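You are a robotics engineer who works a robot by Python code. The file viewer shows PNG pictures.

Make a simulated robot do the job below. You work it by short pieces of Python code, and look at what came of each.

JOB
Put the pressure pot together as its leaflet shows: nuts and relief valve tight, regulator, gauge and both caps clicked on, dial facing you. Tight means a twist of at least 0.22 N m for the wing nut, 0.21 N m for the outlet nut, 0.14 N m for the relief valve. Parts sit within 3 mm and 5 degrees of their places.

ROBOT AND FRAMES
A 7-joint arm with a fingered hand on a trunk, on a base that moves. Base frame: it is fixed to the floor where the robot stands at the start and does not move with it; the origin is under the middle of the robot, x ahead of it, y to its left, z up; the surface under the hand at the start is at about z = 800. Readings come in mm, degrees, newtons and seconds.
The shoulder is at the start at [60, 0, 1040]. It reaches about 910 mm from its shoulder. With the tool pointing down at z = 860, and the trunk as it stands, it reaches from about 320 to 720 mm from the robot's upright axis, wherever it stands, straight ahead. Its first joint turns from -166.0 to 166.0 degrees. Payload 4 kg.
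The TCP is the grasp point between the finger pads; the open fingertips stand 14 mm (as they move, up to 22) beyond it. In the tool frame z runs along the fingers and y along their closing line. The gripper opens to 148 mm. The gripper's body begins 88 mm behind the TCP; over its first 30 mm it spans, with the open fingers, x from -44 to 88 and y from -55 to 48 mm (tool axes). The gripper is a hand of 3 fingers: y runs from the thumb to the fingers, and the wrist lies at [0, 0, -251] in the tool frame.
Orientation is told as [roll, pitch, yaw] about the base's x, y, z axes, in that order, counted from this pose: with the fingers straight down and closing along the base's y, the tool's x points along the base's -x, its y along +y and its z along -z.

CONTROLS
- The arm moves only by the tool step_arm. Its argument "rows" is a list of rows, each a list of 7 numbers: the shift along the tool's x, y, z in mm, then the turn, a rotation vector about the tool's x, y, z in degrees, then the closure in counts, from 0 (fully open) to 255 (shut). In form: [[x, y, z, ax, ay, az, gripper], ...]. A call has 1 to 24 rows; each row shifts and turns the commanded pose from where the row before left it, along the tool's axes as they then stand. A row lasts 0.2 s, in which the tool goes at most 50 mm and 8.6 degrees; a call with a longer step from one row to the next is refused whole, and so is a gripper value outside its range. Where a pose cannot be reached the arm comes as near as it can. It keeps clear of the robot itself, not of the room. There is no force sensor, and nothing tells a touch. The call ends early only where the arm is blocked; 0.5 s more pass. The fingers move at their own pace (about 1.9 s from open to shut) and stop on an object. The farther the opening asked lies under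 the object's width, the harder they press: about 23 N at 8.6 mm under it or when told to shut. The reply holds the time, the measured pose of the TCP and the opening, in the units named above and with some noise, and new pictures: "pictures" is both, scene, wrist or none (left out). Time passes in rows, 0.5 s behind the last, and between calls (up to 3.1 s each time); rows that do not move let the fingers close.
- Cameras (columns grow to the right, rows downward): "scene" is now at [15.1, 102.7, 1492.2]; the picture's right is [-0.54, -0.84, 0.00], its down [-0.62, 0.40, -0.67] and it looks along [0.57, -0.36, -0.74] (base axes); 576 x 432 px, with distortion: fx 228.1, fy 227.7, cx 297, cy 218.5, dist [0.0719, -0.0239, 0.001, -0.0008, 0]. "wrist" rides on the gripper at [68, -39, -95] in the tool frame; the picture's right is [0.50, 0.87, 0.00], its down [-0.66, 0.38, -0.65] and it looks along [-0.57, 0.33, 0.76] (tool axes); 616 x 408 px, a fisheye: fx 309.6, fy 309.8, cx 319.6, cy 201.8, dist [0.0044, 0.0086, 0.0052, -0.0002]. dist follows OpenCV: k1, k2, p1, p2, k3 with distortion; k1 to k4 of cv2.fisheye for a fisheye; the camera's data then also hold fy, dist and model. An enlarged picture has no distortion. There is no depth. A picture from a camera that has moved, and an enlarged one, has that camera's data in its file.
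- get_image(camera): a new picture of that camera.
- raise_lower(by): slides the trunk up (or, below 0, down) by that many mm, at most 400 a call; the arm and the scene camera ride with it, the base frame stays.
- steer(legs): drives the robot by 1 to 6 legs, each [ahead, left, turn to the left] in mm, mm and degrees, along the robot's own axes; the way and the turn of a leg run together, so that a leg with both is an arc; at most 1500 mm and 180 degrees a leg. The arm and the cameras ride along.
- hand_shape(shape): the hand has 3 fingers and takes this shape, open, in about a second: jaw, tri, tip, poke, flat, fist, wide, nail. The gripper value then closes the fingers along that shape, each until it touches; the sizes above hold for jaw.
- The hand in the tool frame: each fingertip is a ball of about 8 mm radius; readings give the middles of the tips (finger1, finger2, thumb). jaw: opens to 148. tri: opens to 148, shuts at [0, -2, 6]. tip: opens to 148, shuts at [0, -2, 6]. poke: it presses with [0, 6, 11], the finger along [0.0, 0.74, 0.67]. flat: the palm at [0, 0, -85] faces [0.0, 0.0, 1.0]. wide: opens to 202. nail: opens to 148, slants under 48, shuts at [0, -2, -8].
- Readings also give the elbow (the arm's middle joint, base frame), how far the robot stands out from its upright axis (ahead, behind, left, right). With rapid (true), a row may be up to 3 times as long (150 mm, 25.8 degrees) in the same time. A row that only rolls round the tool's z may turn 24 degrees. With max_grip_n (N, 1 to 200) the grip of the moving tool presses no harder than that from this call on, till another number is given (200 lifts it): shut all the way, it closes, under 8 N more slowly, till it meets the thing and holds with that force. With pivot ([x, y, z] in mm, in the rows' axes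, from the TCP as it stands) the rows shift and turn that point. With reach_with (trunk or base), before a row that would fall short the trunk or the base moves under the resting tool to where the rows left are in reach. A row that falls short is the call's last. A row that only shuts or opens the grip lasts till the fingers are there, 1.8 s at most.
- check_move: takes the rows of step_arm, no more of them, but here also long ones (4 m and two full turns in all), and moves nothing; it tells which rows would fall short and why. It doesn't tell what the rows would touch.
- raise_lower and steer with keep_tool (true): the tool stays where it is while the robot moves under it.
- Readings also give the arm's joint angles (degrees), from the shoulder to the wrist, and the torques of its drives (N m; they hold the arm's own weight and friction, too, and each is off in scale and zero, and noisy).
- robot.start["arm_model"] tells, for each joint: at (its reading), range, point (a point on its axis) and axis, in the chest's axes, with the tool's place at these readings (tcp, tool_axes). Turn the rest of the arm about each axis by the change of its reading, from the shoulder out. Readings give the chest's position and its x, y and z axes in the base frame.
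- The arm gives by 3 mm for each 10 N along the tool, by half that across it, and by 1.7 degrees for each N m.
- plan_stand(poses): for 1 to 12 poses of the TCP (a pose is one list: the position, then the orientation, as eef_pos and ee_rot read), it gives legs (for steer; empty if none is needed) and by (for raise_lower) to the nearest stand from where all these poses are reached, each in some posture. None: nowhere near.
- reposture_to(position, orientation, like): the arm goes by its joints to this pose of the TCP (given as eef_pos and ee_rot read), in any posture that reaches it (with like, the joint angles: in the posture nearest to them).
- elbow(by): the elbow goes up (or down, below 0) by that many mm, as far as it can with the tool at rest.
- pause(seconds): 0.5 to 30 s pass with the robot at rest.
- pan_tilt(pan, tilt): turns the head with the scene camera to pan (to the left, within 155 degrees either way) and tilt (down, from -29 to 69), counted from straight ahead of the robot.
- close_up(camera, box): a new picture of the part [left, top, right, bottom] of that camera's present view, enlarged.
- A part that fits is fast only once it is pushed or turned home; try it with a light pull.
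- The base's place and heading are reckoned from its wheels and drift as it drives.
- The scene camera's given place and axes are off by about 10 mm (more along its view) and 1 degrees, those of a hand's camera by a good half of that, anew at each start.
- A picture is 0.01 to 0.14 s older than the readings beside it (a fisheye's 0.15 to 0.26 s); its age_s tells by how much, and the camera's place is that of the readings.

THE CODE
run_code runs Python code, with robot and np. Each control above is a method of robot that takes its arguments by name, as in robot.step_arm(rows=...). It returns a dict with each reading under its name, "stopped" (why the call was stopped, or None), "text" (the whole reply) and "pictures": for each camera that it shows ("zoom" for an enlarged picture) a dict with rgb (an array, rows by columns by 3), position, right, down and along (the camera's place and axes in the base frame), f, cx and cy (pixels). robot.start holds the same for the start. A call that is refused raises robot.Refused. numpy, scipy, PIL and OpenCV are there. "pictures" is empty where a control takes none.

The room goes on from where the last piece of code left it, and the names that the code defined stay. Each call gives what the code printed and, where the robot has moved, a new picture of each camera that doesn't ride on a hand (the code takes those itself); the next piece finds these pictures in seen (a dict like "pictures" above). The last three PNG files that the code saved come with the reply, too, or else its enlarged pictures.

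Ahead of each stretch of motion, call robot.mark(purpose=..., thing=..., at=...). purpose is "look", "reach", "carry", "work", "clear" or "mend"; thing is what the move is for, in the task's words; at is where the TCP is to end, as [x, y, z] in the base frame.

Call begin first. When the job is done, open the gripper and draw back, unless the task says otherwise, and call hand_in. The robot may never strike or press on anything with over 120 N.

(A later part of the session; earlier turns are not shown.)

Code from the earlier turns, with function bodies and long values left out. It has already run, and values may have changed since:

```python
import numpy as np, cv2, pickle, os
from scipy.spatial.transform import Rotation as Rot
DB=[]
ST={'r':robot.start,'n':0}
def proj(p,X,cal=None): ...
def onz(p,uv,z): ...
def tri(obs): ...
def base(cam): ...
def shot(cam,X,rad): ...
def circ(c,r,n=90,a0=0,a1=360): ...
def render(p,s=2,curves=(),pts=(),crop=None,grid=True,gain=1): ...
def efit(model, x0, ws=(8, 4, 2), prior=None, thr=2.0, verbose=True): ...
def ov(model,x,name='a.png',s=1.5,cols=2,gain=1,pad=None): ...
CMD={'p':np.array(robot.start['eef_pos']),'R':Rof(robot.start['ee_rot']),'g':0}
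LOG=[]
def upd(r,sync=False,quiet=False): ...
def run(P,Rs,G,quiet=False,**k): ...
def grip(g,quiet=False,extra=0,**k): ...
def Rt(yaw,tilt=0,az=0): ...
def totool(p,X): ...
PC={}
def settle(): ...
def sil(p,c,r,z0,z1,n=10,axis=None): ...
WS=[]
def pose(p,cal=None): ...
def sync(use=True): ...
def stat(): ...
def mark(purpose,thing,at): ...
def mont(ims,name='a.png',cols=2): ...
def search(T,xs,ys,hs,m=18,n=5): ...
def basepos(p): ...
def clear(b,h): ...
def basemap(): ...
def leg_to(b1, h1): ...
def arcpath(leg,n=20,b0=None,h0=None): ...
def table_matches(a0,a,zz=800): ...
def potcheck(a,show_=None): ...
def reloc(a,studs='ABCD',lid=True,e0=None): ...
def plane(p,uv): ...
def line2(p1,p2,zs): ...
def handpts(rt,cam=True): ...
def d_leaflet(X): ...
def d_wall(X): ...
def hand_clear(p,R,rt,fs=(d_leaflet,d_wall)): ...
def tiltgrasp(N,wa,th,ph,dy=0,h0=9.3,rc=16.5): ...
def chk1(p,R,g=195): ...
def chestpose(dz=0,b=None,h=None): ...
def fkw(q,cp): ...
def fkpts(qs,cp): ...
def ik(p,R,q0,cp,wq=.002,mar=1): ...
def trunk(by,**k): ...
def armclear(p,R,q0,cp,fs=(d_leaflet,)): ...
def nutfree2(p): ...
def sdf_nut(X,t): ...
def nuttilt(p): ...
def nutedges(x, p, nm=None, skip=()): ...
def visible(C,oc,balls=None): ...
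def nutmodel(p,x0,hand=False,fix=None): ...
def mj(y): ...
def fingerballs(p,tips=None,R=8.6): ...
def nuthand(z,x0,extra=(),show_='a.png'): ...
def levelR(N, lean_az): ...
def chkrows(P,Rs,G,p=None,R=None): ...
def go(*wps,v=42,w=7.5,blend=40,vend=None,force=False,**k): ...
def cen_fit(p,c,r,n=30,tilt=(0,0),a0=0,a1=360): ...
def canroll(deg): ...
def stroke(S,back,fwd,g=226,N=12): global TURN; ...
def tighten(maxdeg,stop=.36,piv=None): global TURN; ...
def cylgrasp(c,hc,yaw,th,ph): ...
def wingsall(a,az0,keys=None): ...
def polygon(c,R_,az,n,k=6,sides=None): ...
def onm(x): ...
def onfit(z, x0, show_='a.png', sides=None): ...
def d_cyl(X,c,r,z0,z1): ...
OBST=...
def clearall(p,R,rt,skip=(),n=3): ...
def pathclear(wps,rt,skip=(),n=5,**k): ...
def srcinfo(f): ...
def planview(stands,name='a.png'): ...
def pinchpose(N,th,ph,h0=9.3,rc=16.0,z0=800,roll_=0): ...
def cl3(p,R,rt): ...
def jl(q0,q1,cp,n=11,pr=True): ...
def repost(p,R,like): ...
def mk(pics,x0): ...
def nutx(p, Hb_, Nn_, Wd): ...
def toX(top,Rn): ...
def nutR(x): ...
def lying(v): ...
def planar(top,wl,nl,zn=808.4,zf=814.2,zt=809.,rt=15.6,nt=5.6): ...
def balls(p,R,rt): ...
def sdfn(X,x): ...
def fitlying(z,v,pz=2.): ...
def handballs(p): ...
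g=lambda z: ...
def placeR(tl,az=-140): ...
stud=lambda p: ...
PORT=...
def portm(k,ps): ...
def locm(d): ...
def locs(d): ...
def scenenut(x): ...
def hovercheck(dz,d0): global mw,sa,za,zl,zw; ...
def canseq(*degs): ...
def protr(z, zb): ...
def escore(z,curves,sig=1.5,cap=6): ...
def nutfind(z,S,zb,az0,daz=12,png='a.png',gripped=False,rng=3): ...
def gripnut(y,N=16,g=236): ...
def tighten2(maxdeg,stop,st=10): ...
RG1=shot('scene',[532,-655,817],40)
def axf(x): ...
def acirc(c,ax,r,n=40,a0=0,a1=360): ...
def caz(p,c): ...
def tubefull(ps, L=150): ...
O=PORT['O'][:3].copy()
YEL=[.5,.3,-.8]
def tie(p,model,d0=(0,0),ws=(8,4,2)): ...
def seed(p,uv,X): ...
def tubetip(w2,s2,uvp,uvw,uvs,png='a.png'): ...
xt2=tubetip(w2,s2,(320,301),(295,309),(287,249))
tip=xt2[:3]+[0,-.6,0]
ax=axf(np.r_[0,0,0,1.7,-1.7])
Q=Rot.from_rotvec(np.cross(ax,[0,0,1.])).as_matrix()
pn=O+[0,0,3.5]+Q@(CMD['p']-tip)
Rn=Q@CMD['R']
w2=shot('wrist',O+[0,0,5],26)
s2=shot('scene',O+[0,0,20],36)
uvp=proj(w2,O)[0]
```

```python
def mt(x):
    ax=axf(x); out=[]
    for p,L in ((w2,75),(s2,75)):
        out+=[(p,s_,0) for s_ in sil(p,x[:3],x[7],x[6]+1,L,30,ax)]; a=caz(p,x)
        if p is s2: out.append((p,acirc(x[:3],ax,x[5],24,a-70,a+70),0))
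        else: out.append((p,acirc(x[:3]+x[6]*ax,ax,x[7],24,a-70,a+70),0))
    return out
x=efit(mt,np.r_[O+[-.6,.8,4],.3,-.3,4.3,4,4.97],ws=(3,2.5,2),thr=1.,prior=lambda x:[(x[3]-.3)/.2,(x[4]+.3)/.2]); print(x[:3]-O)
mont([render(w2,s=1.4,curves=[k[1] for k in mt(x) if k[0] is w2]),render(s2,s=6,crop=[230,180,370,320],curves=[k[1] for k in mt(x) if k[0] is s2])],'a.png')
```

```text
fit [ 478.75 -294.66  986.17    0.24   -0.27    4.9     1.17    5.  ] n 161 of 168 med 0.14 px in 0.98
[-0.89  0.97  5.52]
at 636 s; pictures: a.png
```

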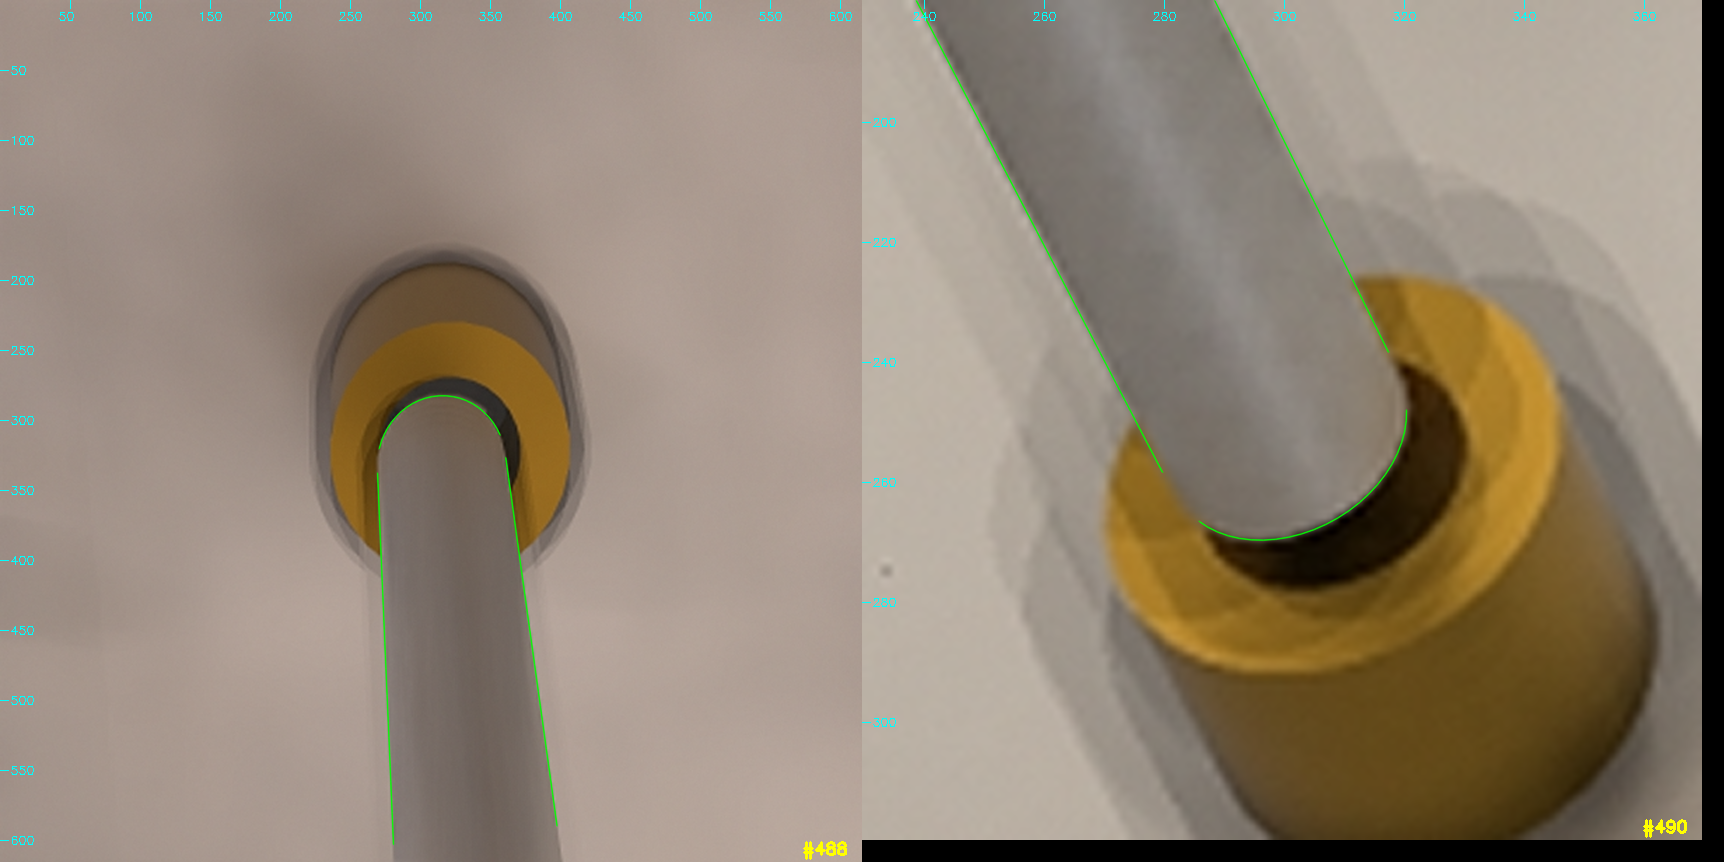

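```python
t0=np.array(ST['r']['joint torques']); p0=CMD['p'].copy(); R=CMD['R'].copy(); c=np.array([.9,-.9,0])
run(np.array([p0+c+[0,0,-d] for d in (1,2.3,3.6,4.9,6.3,8,10)]),[R]*7,[244]*7); 
w2=shot('wrist',O+[0,0,5],26); s2=shot('scene',O+[0,0,20],36); w1=shot('wrist',CMD['p']-[0,0,40],62)
print(np.array(ST['r']['joint torques'])-t0)
mont([render(w2,s=1.),render(s2,s=2.5,crop=[180,130,420,370]),render(w1,s=1.)],'a.png',3)
```

```text
t 637.2 pos [ 481.75 -296.5  1159.1 ] rot [   1.2    -0.2  -119.94] err [ 0.62  0.91 -0.67] [0.2  0.04 0.1 ] gap 8.9 g 244 
  q [-40.7, -1.5, -19.5, 103.9, -1.6, 76.9, 46.6] tq [0.25, -6.92, -0.03, -6.78, -0.04, -0.03, -0.01] 
  tips [[8.4, 5.1, 4.8], [-9.4, 4.9, 5.1], [-0.4, -11.9, 4.9]] chest [77.4, -381.8, 1106.6] 
[ 0.12  0.31 -0.01  0.2  -0.01 -0.05  0.  ]
at 637 s; pictures: scene, a.png
```

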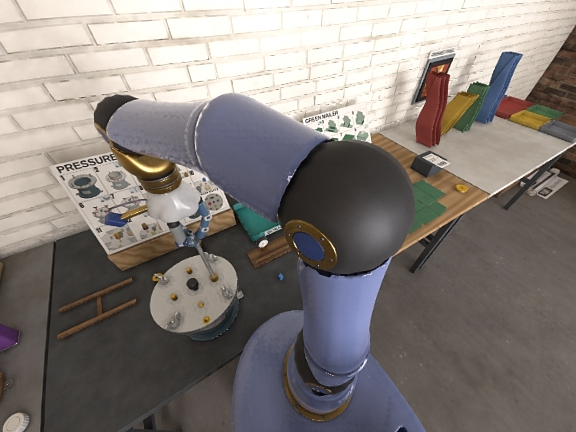

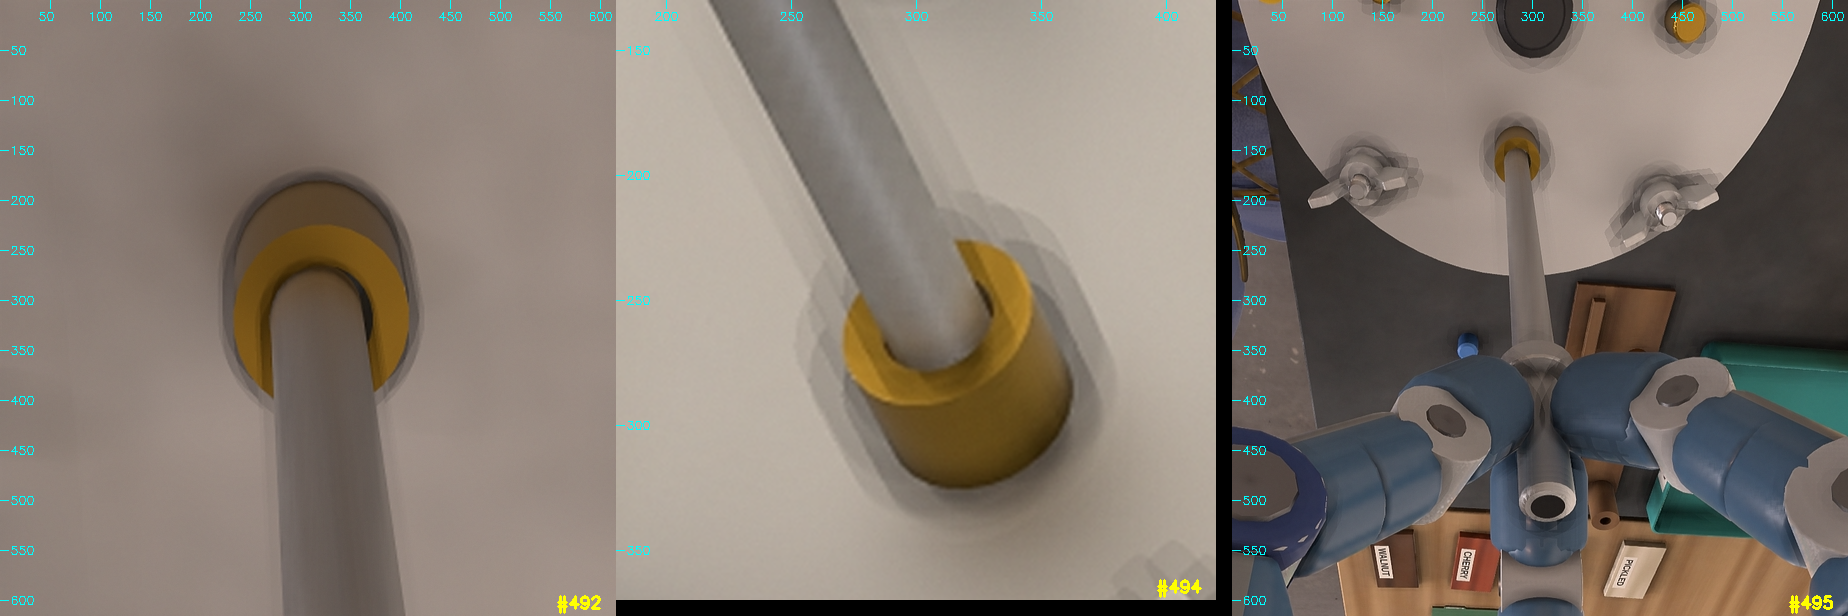

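```python
p0=CMD['p'].copy()
go((np.r_[p0[:2]+[-.4,.6],1013],None,244),v=16,vend=3); settle()
w1=shot('wrist',O+[0,0,22],36); s2=shot('scene',O+[0,0,20],36)
print([l['joint torques'] for l in LOG[-3:]])
mont([render(w1,s=1.4),render(s2,s=1.7)],'a.png',2)
```

```text
t 639.6 pos [ 480.65 -296.81 1013.  ] rot [   1.2    -0.2  -119.94] err [-0.08 -0.    0.  ] [0.2  0.04 0.1 ] gap 8.9 g 244 
  q [-38.3, 7.1, -18.8, 121.9, 1.6, 50.7, 43.7] tq [0.2, -9.23, -0.45, -5.81, -0.03, 0.0, -0.03] 
  tips [[8.4, 5.1, 4.8], [-8.6, 4.4, 5.6], [-0.4, -11.9, 4.9]] chest [77.5, -381.8, 1106.6] 
[[0.25, -6.92, -0.03, -6.78, -0.04, -0.03, -0.01], [0.2, -9.23, -0.45, -5.81, -0.03, 0.0, -0.03], [0.12, -8.84, -0.43, -6.09, -0.03, 0.03, 0.0]]
montage scaled 0.9448416751787538
at 640 s; pictures: scene, a.png
```

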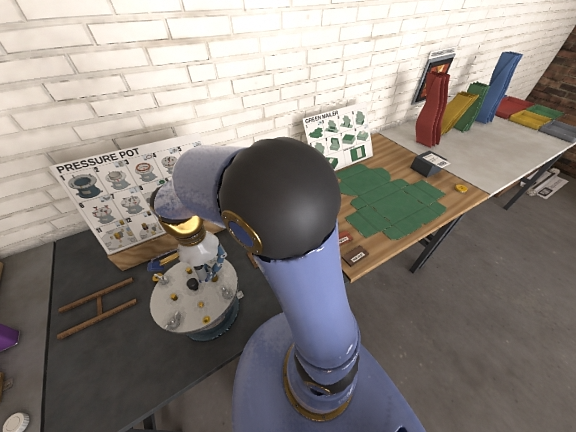

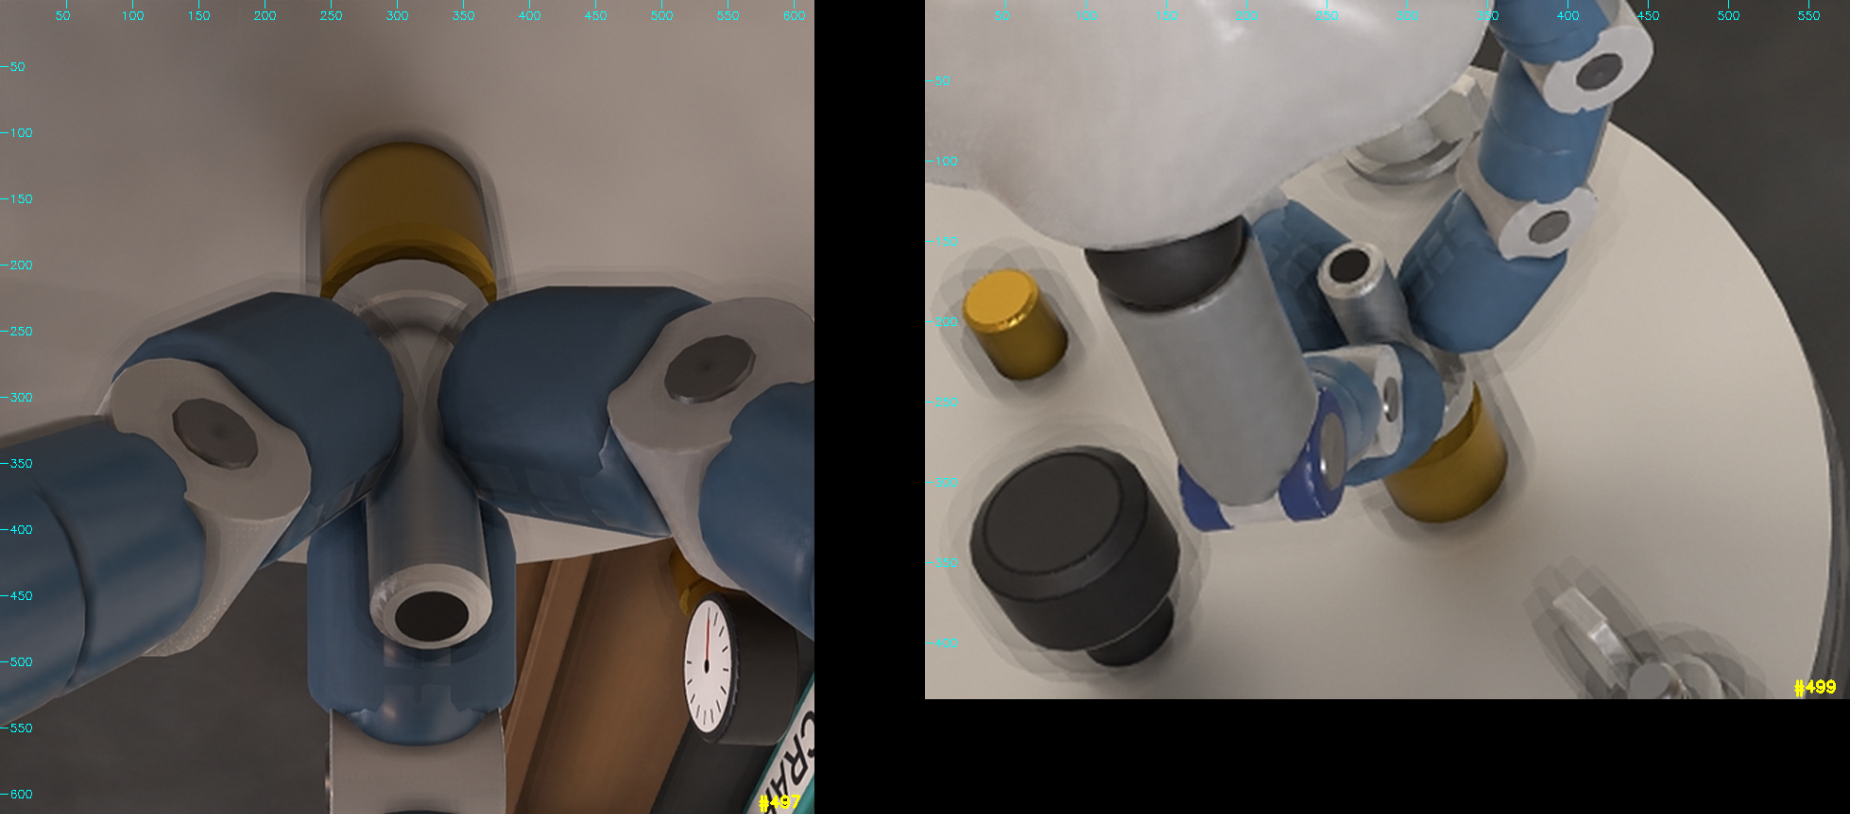

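```python
t0=np.array(ST['r']['joint torques']); p0=CMD['p'].copy(); R=CMD['R'].copy()
run(np.array([p0+[0,0,-d] for d in (2,4,5.4,6.4)]),[R]*4,[244]*4); print(np.array(ST['r']['joint torques'])-t0)
mark('clear','dip tube',O+[0,0,70])
grip(205,quiet=True)
w1=shot('wrist',O+[0,0,22],36); s2=shot('scene',O+[0,0,20],36)
def ringm(ps):
    def m(x):
        out=[]
        for p in ps:
            a=caz(p,x); out+=[(p,circ(x[:3],x[3],40,a+80,a+280),0,GRN),(p,circ(x[:3],x[4],30,a-80,a+80),0,GRN),(p,circ(x[:3]-[0,0,x[5]],x[3],20,a-75,a+75),0,GRN),(p,circ(x[:3],x[3],20,a-70,a+70),0),(p,circ(x[:3],x[4],14,a+110,a+250),0)]
        return out
    return m
GRN=[-.7,.9,-.2]
m=ringm([RG1,DB[475],DB[476]]); xr=efit(m,[532.5,-654,817.3,9,5.6,4],ws=(4,3,2),thr=1.)
ov(m,xr,'b.png',pad=20,cols=3)
mont([render(w1,s=1.3),render(s2,s=1.7)],'a.png',2)
```

```text
t 641.6 pos [ 481.46 -297.81 1008.1 ] rot [   1.2    -0.1  -119.94] err [ 0.73 -1.    1.5 ] [ 0.28 -0.01  0.1 ] gap 7.9 g 244 
  q [-43.8, 8.0, -24.8, 122.3, 3.1, 49.8, 42.4] tq [0.02, -8.38, -0.33, -5.58, 0.01, 0.12, 0.01] 
  tips [[8.4, 5.1, 4.8], [-9.2, 4.5, 5.7], [-0.1, -10.9, 4.7]] chest [77.3, -381.9, 1106.2] 
[-0.1   0.46  0.1   0.51  0.04  0.09  0.01]
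fit [ 532.4  -653.4   817.4     9.04    5.44    4.08] n 365 of 372 med 0.25 px in 0.74
montage scaled 0.9448416751787538
at 643 s; pictures: scene, b.png, a.png
```

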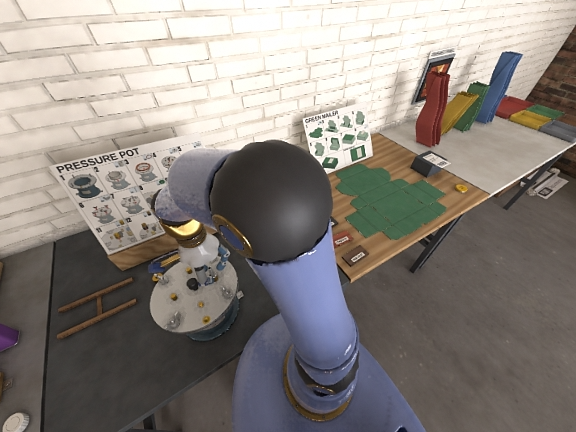

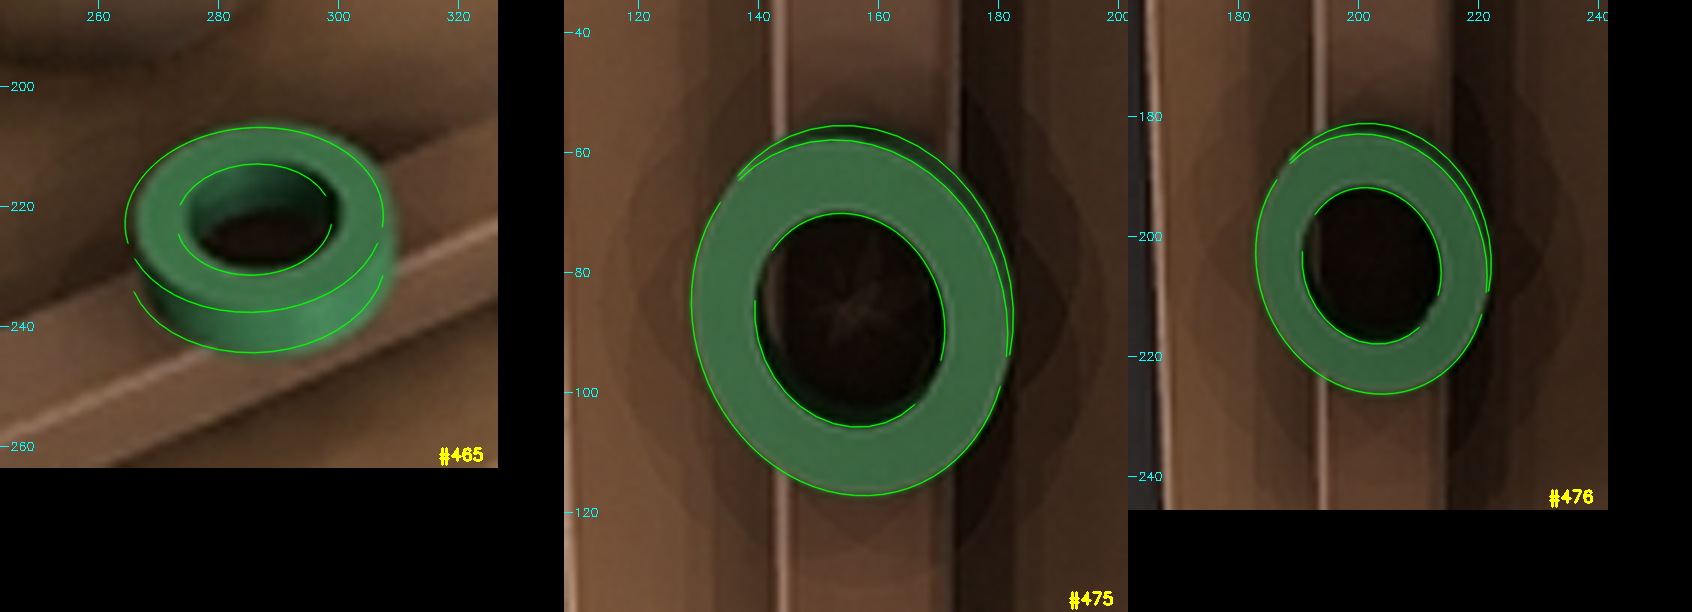

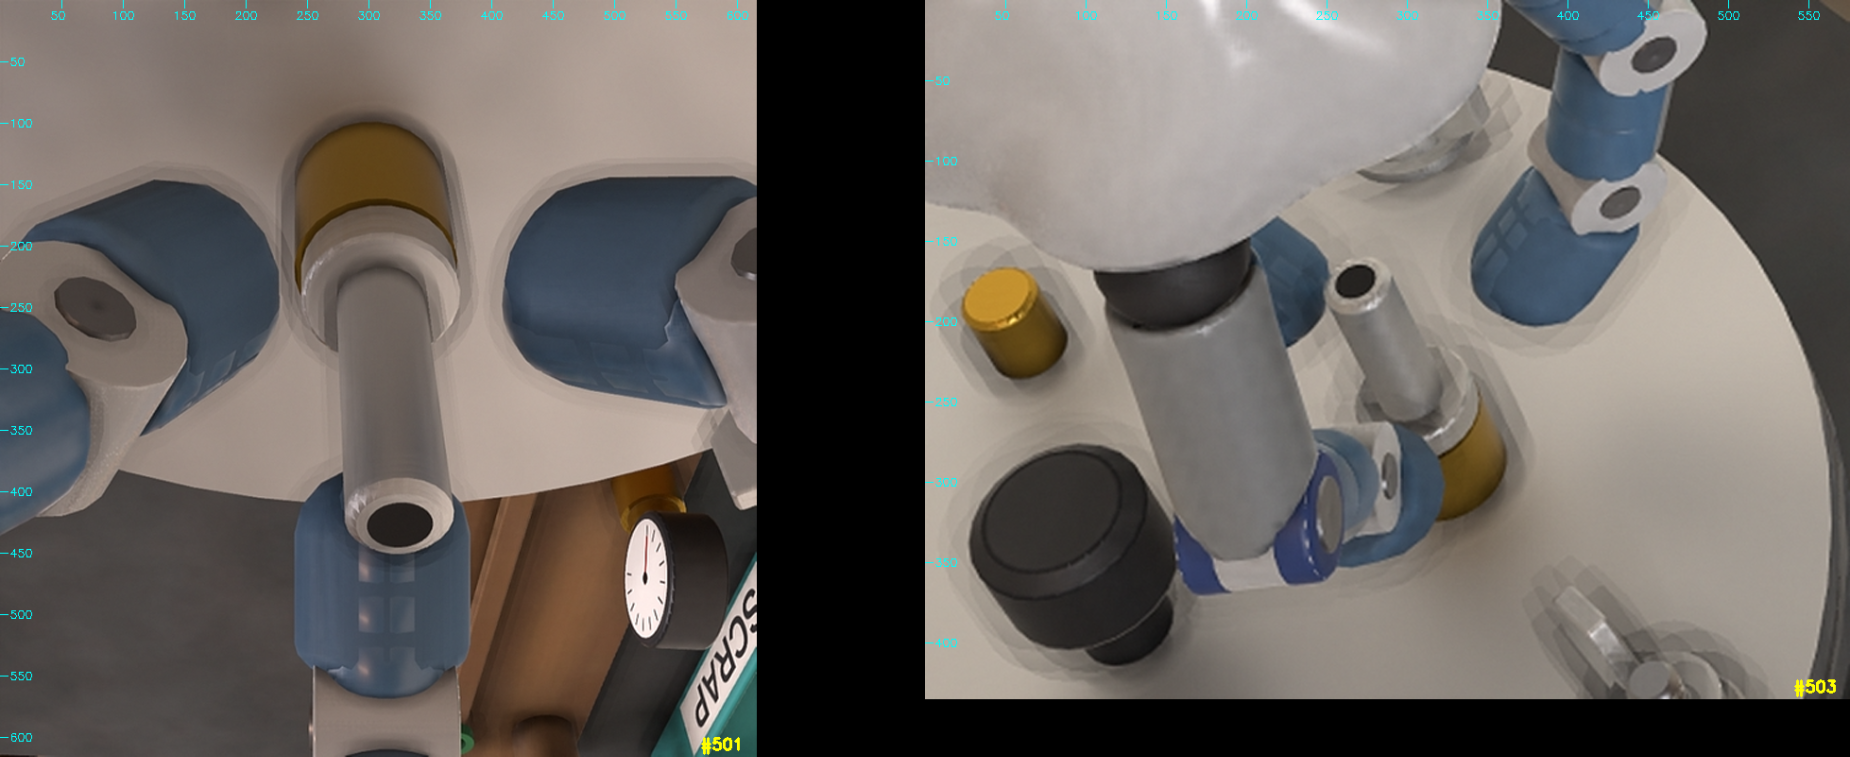

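```python
import linecache
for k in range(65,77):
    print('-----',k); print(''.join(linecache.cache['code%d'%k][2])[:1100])
idx=[i for i,l in enumerate(LOG) if l['shape']=='nail']
for i in idx[:22]: l=LOG[i]; print(i,l['eef_pos'],l['ee_rot'],l['finger_gap'],l['fingertips'])
ps=[p for p in DB if p['cam']=='wrist' and p.get('model')!='fisheye' and idx[0]<=p['n']<=idx[0]+32]
print([(p['id'],p['n']) for p in ps])
mont([render(p,s=.75) for p in ps[:12]],'a.png',4)
```

```text
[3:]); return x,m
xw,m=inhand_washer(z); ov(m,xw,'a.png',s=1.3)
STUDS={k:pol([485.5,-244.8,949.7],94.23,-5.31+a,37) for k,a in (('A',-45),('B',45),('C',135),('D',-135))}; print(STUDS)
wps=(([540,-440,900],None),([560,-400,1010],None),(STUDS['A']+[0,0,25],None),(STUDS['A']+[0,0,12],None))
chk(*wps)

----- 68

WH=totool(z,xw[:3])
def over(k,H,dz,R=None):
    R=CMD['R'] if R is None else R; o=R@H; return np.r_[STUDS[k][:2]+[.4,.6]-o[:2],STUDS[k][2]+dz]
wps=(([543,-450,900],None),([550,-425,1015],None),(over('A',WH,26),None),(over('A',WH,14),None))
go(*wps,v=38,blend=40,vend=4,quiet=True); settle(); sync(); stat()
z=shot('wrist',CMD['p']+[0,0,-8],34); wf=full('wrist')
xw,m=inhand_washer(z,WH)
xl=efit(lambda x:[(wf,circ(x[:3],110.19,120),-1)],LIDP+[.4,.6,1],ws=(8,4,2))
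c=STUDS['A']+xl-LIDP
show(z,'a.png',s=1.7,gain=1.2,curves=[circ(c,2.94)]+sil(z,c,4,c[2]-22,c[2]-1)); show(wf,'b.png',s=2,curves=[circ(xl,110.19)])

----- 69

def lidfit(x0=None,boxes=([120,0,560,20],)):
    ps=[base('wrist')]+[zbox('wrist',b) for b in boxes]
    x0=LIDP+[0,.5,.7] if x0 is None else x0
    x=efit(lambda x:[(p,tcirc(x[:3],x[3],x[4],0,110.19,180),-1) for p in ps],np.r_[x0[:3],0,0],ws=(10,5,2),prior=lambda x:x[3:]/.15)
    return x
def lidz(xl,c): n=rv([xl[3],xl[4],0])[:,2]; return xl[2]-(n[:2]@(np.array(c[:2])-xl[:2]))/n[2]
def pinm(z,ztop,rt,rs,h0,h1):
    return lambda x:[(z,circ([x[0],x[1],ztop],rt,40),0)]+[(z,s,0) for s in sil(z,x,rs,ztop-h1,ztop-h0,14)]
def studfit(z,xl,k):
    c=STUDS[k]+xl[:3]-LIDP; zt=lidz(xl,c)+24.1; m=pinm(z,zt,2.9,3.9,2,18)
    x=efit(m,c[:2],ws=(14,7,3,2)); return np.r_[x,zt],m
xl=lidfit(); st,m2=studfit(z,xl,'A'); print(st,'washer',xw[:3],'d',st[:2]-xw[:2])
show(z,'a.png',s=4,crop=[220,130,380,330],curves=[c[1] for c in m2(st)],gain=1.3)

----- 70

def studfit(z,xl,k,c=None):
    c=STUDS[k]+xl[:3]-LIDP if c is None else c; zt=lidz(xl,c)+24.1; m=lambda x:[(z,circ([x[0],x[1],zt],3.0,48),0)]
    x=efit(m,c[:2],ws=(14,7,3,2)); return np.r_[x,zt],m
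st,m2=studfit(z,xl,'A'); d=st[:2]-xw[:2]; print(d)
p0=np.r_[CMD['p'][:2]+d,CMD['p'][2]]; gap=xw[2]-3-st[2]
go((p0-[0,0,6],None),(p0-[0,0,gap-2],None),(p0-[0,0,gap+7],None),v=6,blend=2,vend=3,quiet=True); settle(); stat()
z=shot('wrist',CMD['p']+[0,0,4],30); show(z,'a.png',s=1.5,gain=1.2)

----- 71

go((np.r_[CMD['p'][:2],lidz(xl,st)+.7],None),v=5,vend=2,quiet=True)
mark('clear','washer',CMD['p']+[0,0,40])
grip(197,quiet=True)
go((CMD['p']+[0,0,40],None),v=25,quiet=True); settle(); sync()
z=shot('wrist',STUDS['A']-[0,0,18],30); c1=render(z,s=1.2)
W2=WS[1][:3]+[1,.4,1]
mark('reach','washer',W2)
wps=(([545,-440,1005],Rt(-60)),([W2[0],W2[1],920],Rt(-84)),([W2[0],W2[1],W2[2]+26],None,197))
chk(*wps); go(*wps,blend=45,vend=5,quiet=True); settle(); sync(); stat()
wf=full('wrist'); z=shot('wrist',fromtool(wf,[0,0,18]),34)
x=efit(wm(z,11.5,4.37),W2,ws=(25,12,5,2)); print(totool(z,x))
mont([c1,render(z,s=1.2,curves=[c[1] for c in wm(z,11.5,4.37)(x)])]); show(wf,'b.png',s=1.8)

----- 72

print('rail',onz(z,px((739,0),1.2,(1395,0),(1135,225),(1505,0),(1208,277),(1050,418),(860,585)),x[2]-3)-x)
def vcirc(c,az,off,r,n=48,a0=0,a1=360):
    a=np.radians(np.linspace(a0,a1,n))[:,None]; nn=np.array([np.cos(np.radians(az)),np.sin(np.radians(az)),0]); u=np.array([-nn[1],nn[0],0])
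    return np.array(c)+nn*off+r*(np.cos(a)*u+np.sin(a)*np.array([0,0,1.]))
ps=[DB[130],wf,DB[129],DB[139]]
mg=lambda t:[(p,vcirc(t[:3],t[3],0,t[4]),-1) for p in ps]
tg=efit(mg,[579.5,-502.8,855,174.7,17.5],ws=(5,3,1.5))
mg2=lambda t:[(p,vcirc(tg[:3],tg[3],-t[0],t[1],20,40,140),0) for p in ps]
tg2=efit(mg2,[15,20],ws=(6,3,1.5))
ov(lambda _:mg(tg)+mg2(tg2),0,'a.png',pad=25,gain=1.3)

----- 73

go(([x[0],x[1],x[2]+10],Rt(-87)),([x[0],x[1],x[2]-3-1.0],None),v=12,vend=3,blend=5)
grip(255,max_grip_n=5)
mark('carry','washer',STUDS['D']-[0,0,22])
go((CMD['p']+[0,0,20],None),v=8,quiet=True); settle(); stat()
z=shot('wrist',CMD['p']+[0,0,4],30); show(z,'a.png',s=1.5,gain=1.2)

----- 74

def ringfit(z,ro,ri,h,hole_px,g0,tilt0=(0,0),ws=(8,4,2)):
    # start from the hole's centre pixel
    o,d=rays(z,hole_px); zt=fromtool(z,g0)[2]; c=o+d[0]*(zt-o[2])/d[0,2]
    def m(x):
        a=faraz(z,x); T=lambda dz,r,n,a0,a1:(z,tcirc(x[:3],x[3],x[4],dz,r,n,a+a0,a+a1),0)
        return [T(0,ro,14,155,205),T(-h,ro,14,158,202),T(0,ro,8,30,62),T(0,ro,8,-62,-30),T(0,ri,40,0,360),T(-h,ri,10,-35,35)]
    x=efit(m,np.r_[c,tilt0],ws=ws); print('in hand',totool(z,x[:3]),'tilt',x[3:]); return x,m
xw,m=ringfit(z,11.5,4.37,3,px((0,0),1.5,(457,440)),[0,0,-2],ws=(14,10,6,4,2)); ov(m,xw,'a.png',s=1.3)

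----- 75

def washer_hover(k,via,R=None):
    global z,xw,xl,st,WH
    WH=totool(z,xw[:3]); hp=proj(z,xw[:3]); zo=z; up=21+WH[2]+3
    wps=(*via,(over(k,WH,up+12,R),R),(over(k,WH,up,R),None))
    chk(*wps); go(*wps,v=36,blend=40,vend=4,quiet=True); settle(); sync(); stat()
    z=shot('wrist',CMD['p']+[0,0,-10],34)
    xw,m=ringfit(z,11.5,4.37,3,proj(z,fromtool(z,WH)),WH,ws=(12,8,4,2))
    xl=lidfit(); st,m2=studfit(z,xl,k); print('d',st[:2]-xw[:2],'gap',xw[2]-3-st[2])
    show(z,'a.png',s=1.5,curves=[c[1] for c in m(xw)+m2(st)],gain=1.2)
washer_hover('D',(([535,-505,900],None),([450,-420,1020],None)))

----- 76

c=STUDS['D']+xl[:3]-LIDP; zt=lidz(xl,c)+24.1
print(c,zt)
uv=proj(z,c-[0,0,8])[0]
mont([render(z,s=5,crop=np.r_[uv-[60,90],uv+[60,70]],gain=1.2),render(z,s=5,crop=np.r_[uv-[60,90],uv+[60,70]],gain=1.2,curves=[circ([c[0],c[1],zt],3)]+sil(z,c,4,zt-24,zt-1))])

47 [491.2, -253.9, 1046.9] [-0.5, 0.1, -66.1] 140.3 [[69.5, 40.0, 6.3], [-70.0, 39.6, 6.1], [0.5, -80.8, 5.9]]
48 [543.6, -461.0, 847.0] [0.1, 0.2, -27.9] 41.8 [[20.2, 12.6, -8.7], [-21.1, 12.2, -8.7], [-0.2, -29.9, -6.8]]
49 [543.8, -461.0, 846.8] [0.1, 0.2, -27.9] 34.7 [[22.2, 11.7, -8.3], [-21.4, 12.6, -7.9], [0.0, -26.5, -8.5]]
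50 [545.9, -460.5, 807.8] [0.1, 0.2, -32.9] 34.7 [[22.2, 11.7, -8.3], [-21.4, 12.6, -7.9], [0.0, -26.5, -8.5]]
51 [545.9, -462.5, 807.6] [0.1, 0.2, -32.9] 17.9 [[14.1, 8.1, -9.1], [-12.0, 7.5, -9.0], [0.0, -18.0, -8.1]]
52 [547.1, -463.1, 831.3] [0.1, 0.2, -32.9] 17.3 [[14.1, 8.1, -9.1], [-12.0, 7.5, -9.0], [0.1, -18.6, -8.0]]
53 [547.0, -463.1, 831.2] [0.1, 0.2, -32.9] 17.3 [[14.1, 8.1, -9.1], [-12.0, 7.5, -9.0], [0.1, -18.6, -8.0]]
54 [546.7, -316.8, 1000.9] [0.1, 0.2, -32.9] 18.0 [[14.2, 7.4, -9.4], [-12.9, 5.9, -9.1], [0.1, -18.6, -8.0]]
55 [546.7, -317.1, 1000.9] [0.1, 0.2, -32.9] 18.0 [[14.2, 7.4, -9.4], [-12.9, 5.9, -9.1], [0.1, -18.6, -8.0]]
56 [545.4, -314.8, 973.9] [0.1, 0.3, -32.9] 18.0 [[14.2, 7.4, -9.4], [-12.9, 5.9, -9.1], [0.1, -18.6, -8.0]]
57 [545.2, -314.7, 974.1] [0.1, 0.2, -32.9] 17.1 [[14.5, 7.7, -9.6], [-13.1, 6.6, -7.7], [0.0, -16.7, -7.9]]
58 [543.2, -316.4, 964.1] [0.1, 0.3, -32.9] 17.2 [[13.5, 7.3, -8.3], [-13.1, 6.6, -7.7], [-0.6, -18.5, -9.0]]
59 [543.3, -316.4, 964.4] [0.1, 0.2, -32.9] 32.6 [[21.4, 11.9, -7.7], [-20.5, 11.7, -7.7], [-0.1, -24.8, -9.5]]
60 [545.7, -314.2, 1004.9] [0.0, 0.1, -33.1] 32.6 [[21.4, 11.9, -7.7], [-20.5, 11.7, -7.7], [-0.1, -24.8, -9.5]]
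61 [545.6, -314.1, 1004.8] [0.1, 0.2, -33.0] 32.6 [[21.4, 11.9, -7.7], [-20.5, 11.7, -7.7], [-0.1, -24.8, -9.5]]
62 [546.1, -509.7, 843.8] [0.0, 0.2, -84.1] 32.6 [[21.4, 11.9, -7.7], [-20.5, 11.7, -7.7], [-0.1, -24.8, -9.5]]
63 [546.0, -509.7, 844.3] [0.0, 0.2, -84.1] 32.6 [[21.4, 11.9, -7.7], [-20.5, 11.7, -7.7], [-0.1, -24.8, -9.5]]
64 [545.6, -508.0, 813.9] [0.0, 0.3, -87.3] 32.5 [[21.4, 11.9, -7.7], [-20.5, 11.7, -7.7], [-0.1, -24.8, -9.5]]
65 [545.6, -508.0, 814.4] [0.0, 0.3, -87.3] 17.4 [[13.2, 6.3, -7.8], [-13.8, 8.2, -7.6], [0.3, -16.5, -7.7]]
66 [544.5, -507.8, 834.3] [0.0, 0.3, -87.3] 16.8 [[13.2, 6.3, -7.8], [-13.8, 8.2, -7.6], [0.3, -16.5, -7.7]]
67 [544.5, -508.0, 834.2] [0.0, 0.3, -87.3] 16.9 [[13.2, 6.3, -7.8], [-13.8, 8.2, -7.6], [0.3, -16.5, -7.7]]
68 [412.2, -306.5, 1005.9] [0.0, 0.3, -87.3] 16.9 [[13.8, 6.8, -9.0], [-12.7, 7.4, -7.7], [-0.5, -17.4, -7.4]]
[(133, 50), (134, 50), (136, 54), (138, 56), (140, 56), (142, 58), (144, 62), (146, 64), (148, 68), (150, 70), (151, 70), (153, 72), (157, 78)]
at 643 s; pictures: a.png
```

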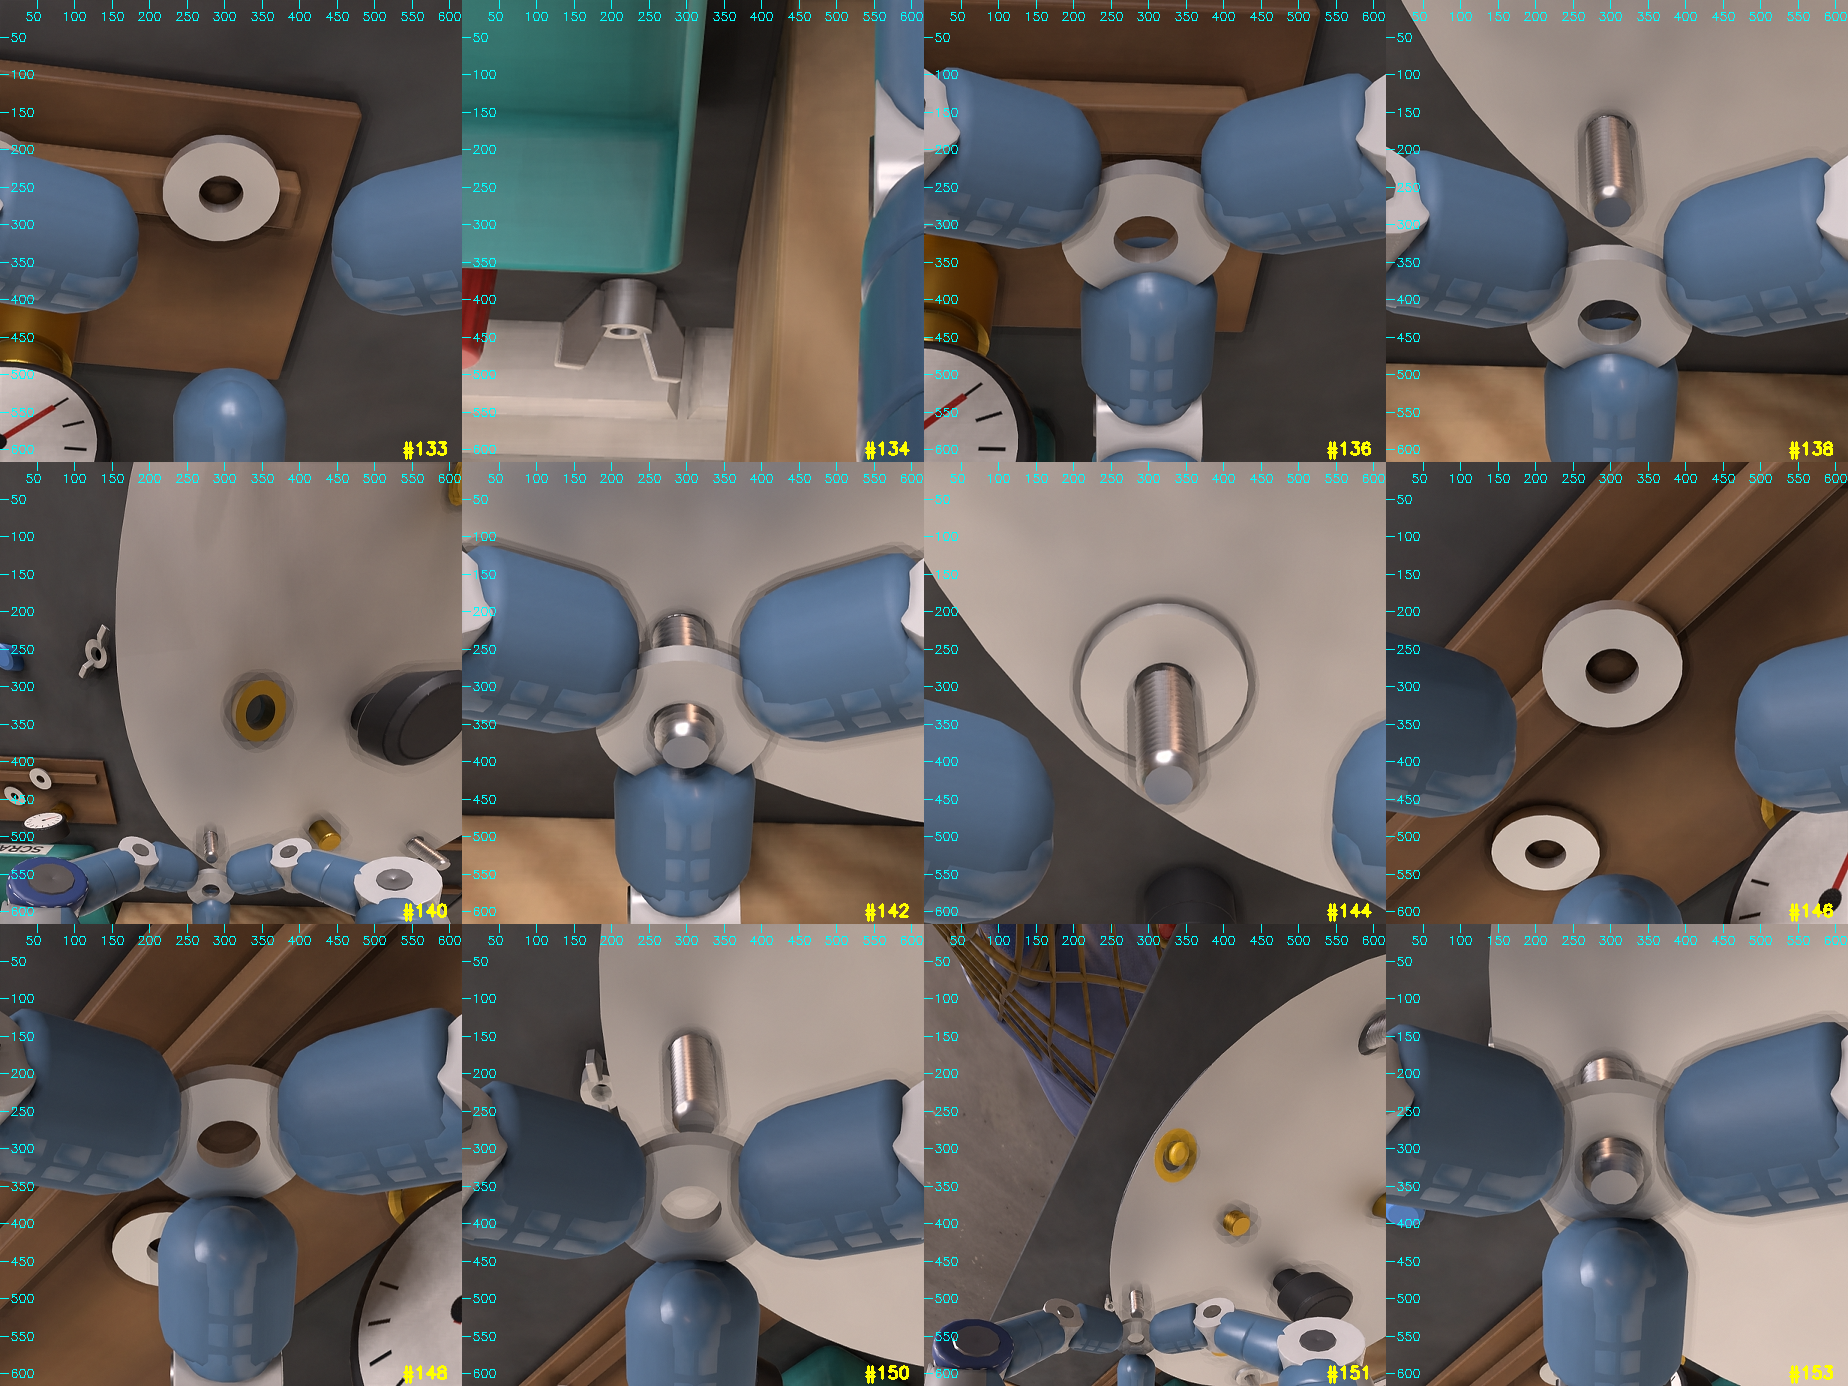

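```python
OBST['tube']=(O[:2].copy(),5.2,980,1021); OBST['holder']=([574.8,-666],13.5,800,849)
RG=np.array([532.4,-653.6,817.4])
p0=CMD['p'].copy()
go((p0+[0,0,38],None,195),([495,-400,1065],Rt(248),150),v=34,blend=20,quiet=True); sync()
mark('reach','green ring',RG-[0,0,4])
r=robot.hand_shape(shape='nail'); CMD['g']=0; upd(r,quiet=True)
wps=[([515,-560,1010],Rt(260),120),(RG+[0,0,110],Rt(265),190),(RG+[0,0,26],Rt(265),203)]
go(*wps,v=36,blend=45,vend=4,max_grip_n=10); settle(); sync(); stat()
z=shot('wrist',RG,34); m=ringm([z]); xr2=efit(lambda y:m(np.r_[y,9.04,5.44,4.3]),RG,ws=(14,8,4,2),thr=1.)
print(totool(z,xr2)); wf=base('wrist')
mont([render(z,s=1.3,curves=[k[1] for k in m(np.r_[xr2,9.04,5.44,4.3])]),render(wf,s=1.6)],'a.png')
```

```text
t 648.8 pos [ 531.76 -653.53  842.5 ] rot [  0.    -0.1  -95.14] err [-0.64  0.07 -0.9 ] [-0.1   0.01 -0.14] gap 30.9 g 203 
  q [10.2, 45.0, -25.1, 101.4, 27.8, 39.9, -50.4] tq [0.26, -16.28, -2.44, -4.39, -0.03, -0.02, -0.05] 
  tips [[19.4, 10.8, -9.0], [-17.9, 9.5, -8.8], [0.5, -22.3, -9.1]] chest [77.4, -381.9, 1106.1] 
t 649.3 pos [ 531.76 -653.63  842.8 ] rot [  0.    -0.1  -95.14] err [-0.41  0.02 -0.5 ] [-0.09  0.   -0.11] gap 30.2 g 203 
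  q [10.2, 44.9, -25.1, 101.5, 27.8, 39.8, -50.4] tq [0.13, -16.06, -2.57, -4.68, -0.09, 0.07, -0.01] 
  tips [[20.2, 11.2, -8.2], [-19.3, 11.6, -8.2], [-0.6, -23.4, -8.7]] chest [77.4, -381.9, 1106.1] 
fit [ 532.79 -652.54  819.5 ] n 116 of 124 med 0.27 px in 0.86
[ 1.16  0.52 23.8 ]
montage scaled 0.9381338742393509
at 649 s; pictures: scene, a.png
```

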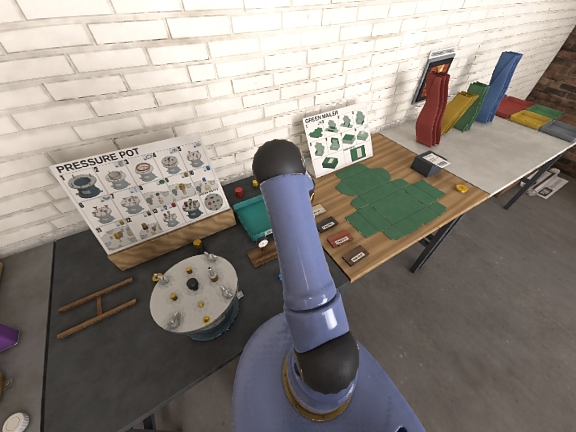

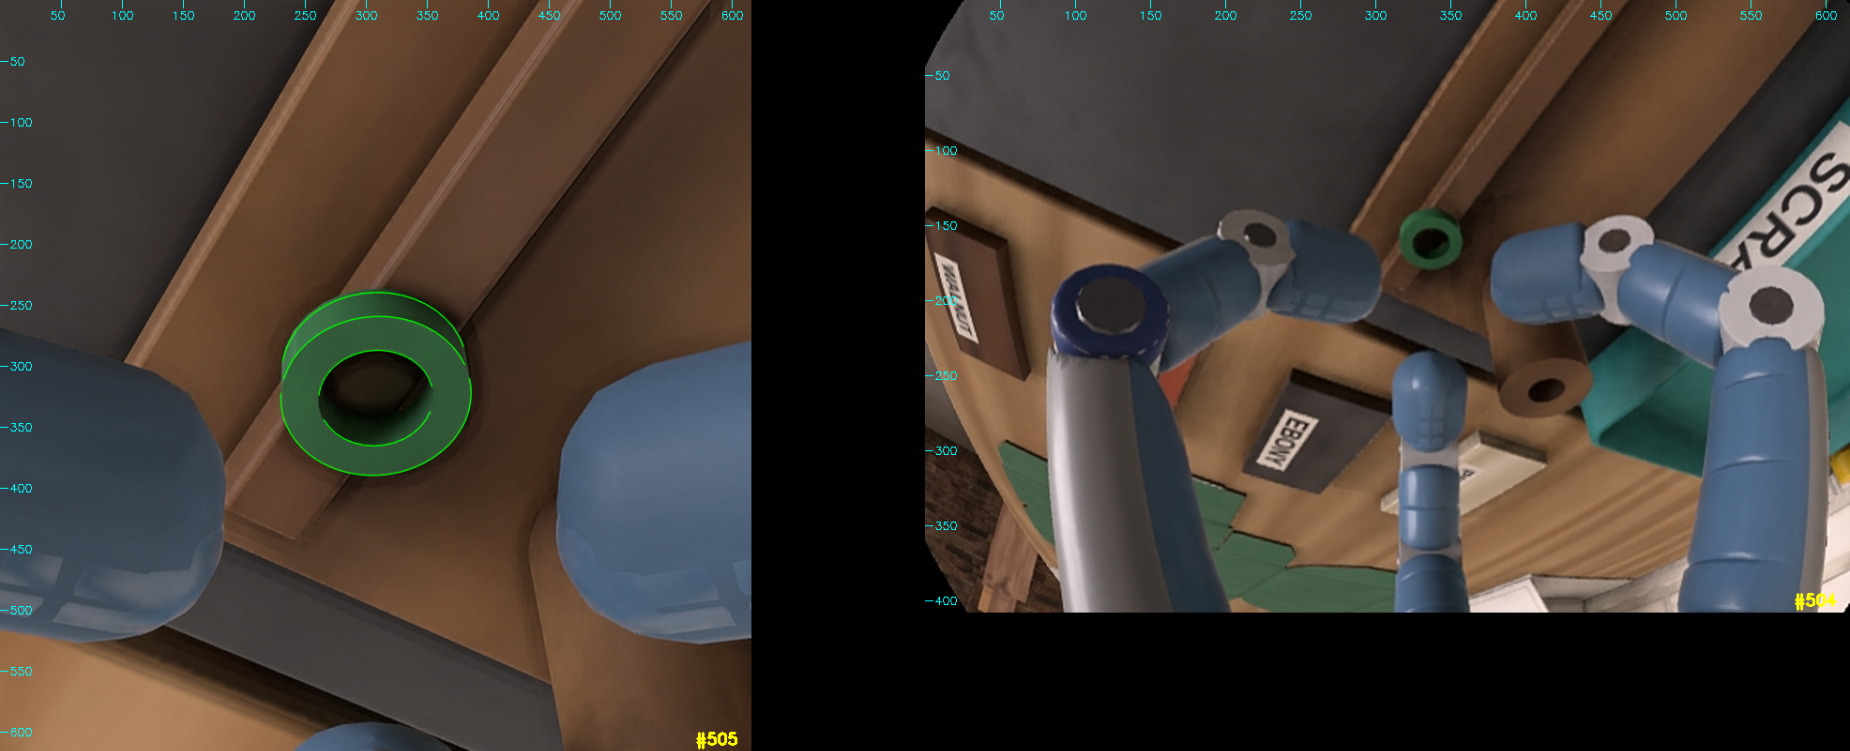

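```python
m=ringm([RG1,DB[475],DB[476],z]); xr3=efit(m,[532.7,-653.2,818.5,9.1,5.44,4.6],ws=(4,3,2),thr=1.)
m=ringm([DB[475],DB[476],z]); xr4=efit(m,xr3,ws=(4,3,2),thr=1.)
print('rail end',tri([(z,(296,540)),(DB[475],(170,156))]),tri([(z,(226,510)),(DB[475],(145,153))]))
print(onz(z,[(296,540),(226,510),(500,222),(375,280)],813.8)-xr4[:3])
print(WS)
ov(m,xr4,'a.png',pad=25,cols=3)
```

```text
fit [ 532.89 -652.76  819.19    9.04    5.47    5.02] n 404 of 496 med 0.47 px in 0.66
fit [ 532.88 -652.74  819.23    9.04    5.47    5.03] n 360 of 372 med 0.44 px in 0.70
rail end (array([ 538.48, -669.31,  837.16]), [0.61, 0.61]) (array([ 529.76, -668.84,  836.34]), [0.28, 0.28])
[[ 16.97 -36.31  -5.43]
 [  5.48 -35.22  -5.43]
 [ 15.14  18.88  -5.43]
 [  6.03   6.17  -5.43]]
[array([ 545.51, -463.33,  816.42,   11.53,    4.24]), array([ 545.01, -509.62,  816.78,   11.5 ,    4.19]), array([ 564.94, -558.22,  809.07,   11.51,    4.22]), array([ 536.  , -605.33,  816.81,   11.46,    4.34])]
montage scaled 0.879695672848312
at 649 s; pictures: a.png
```

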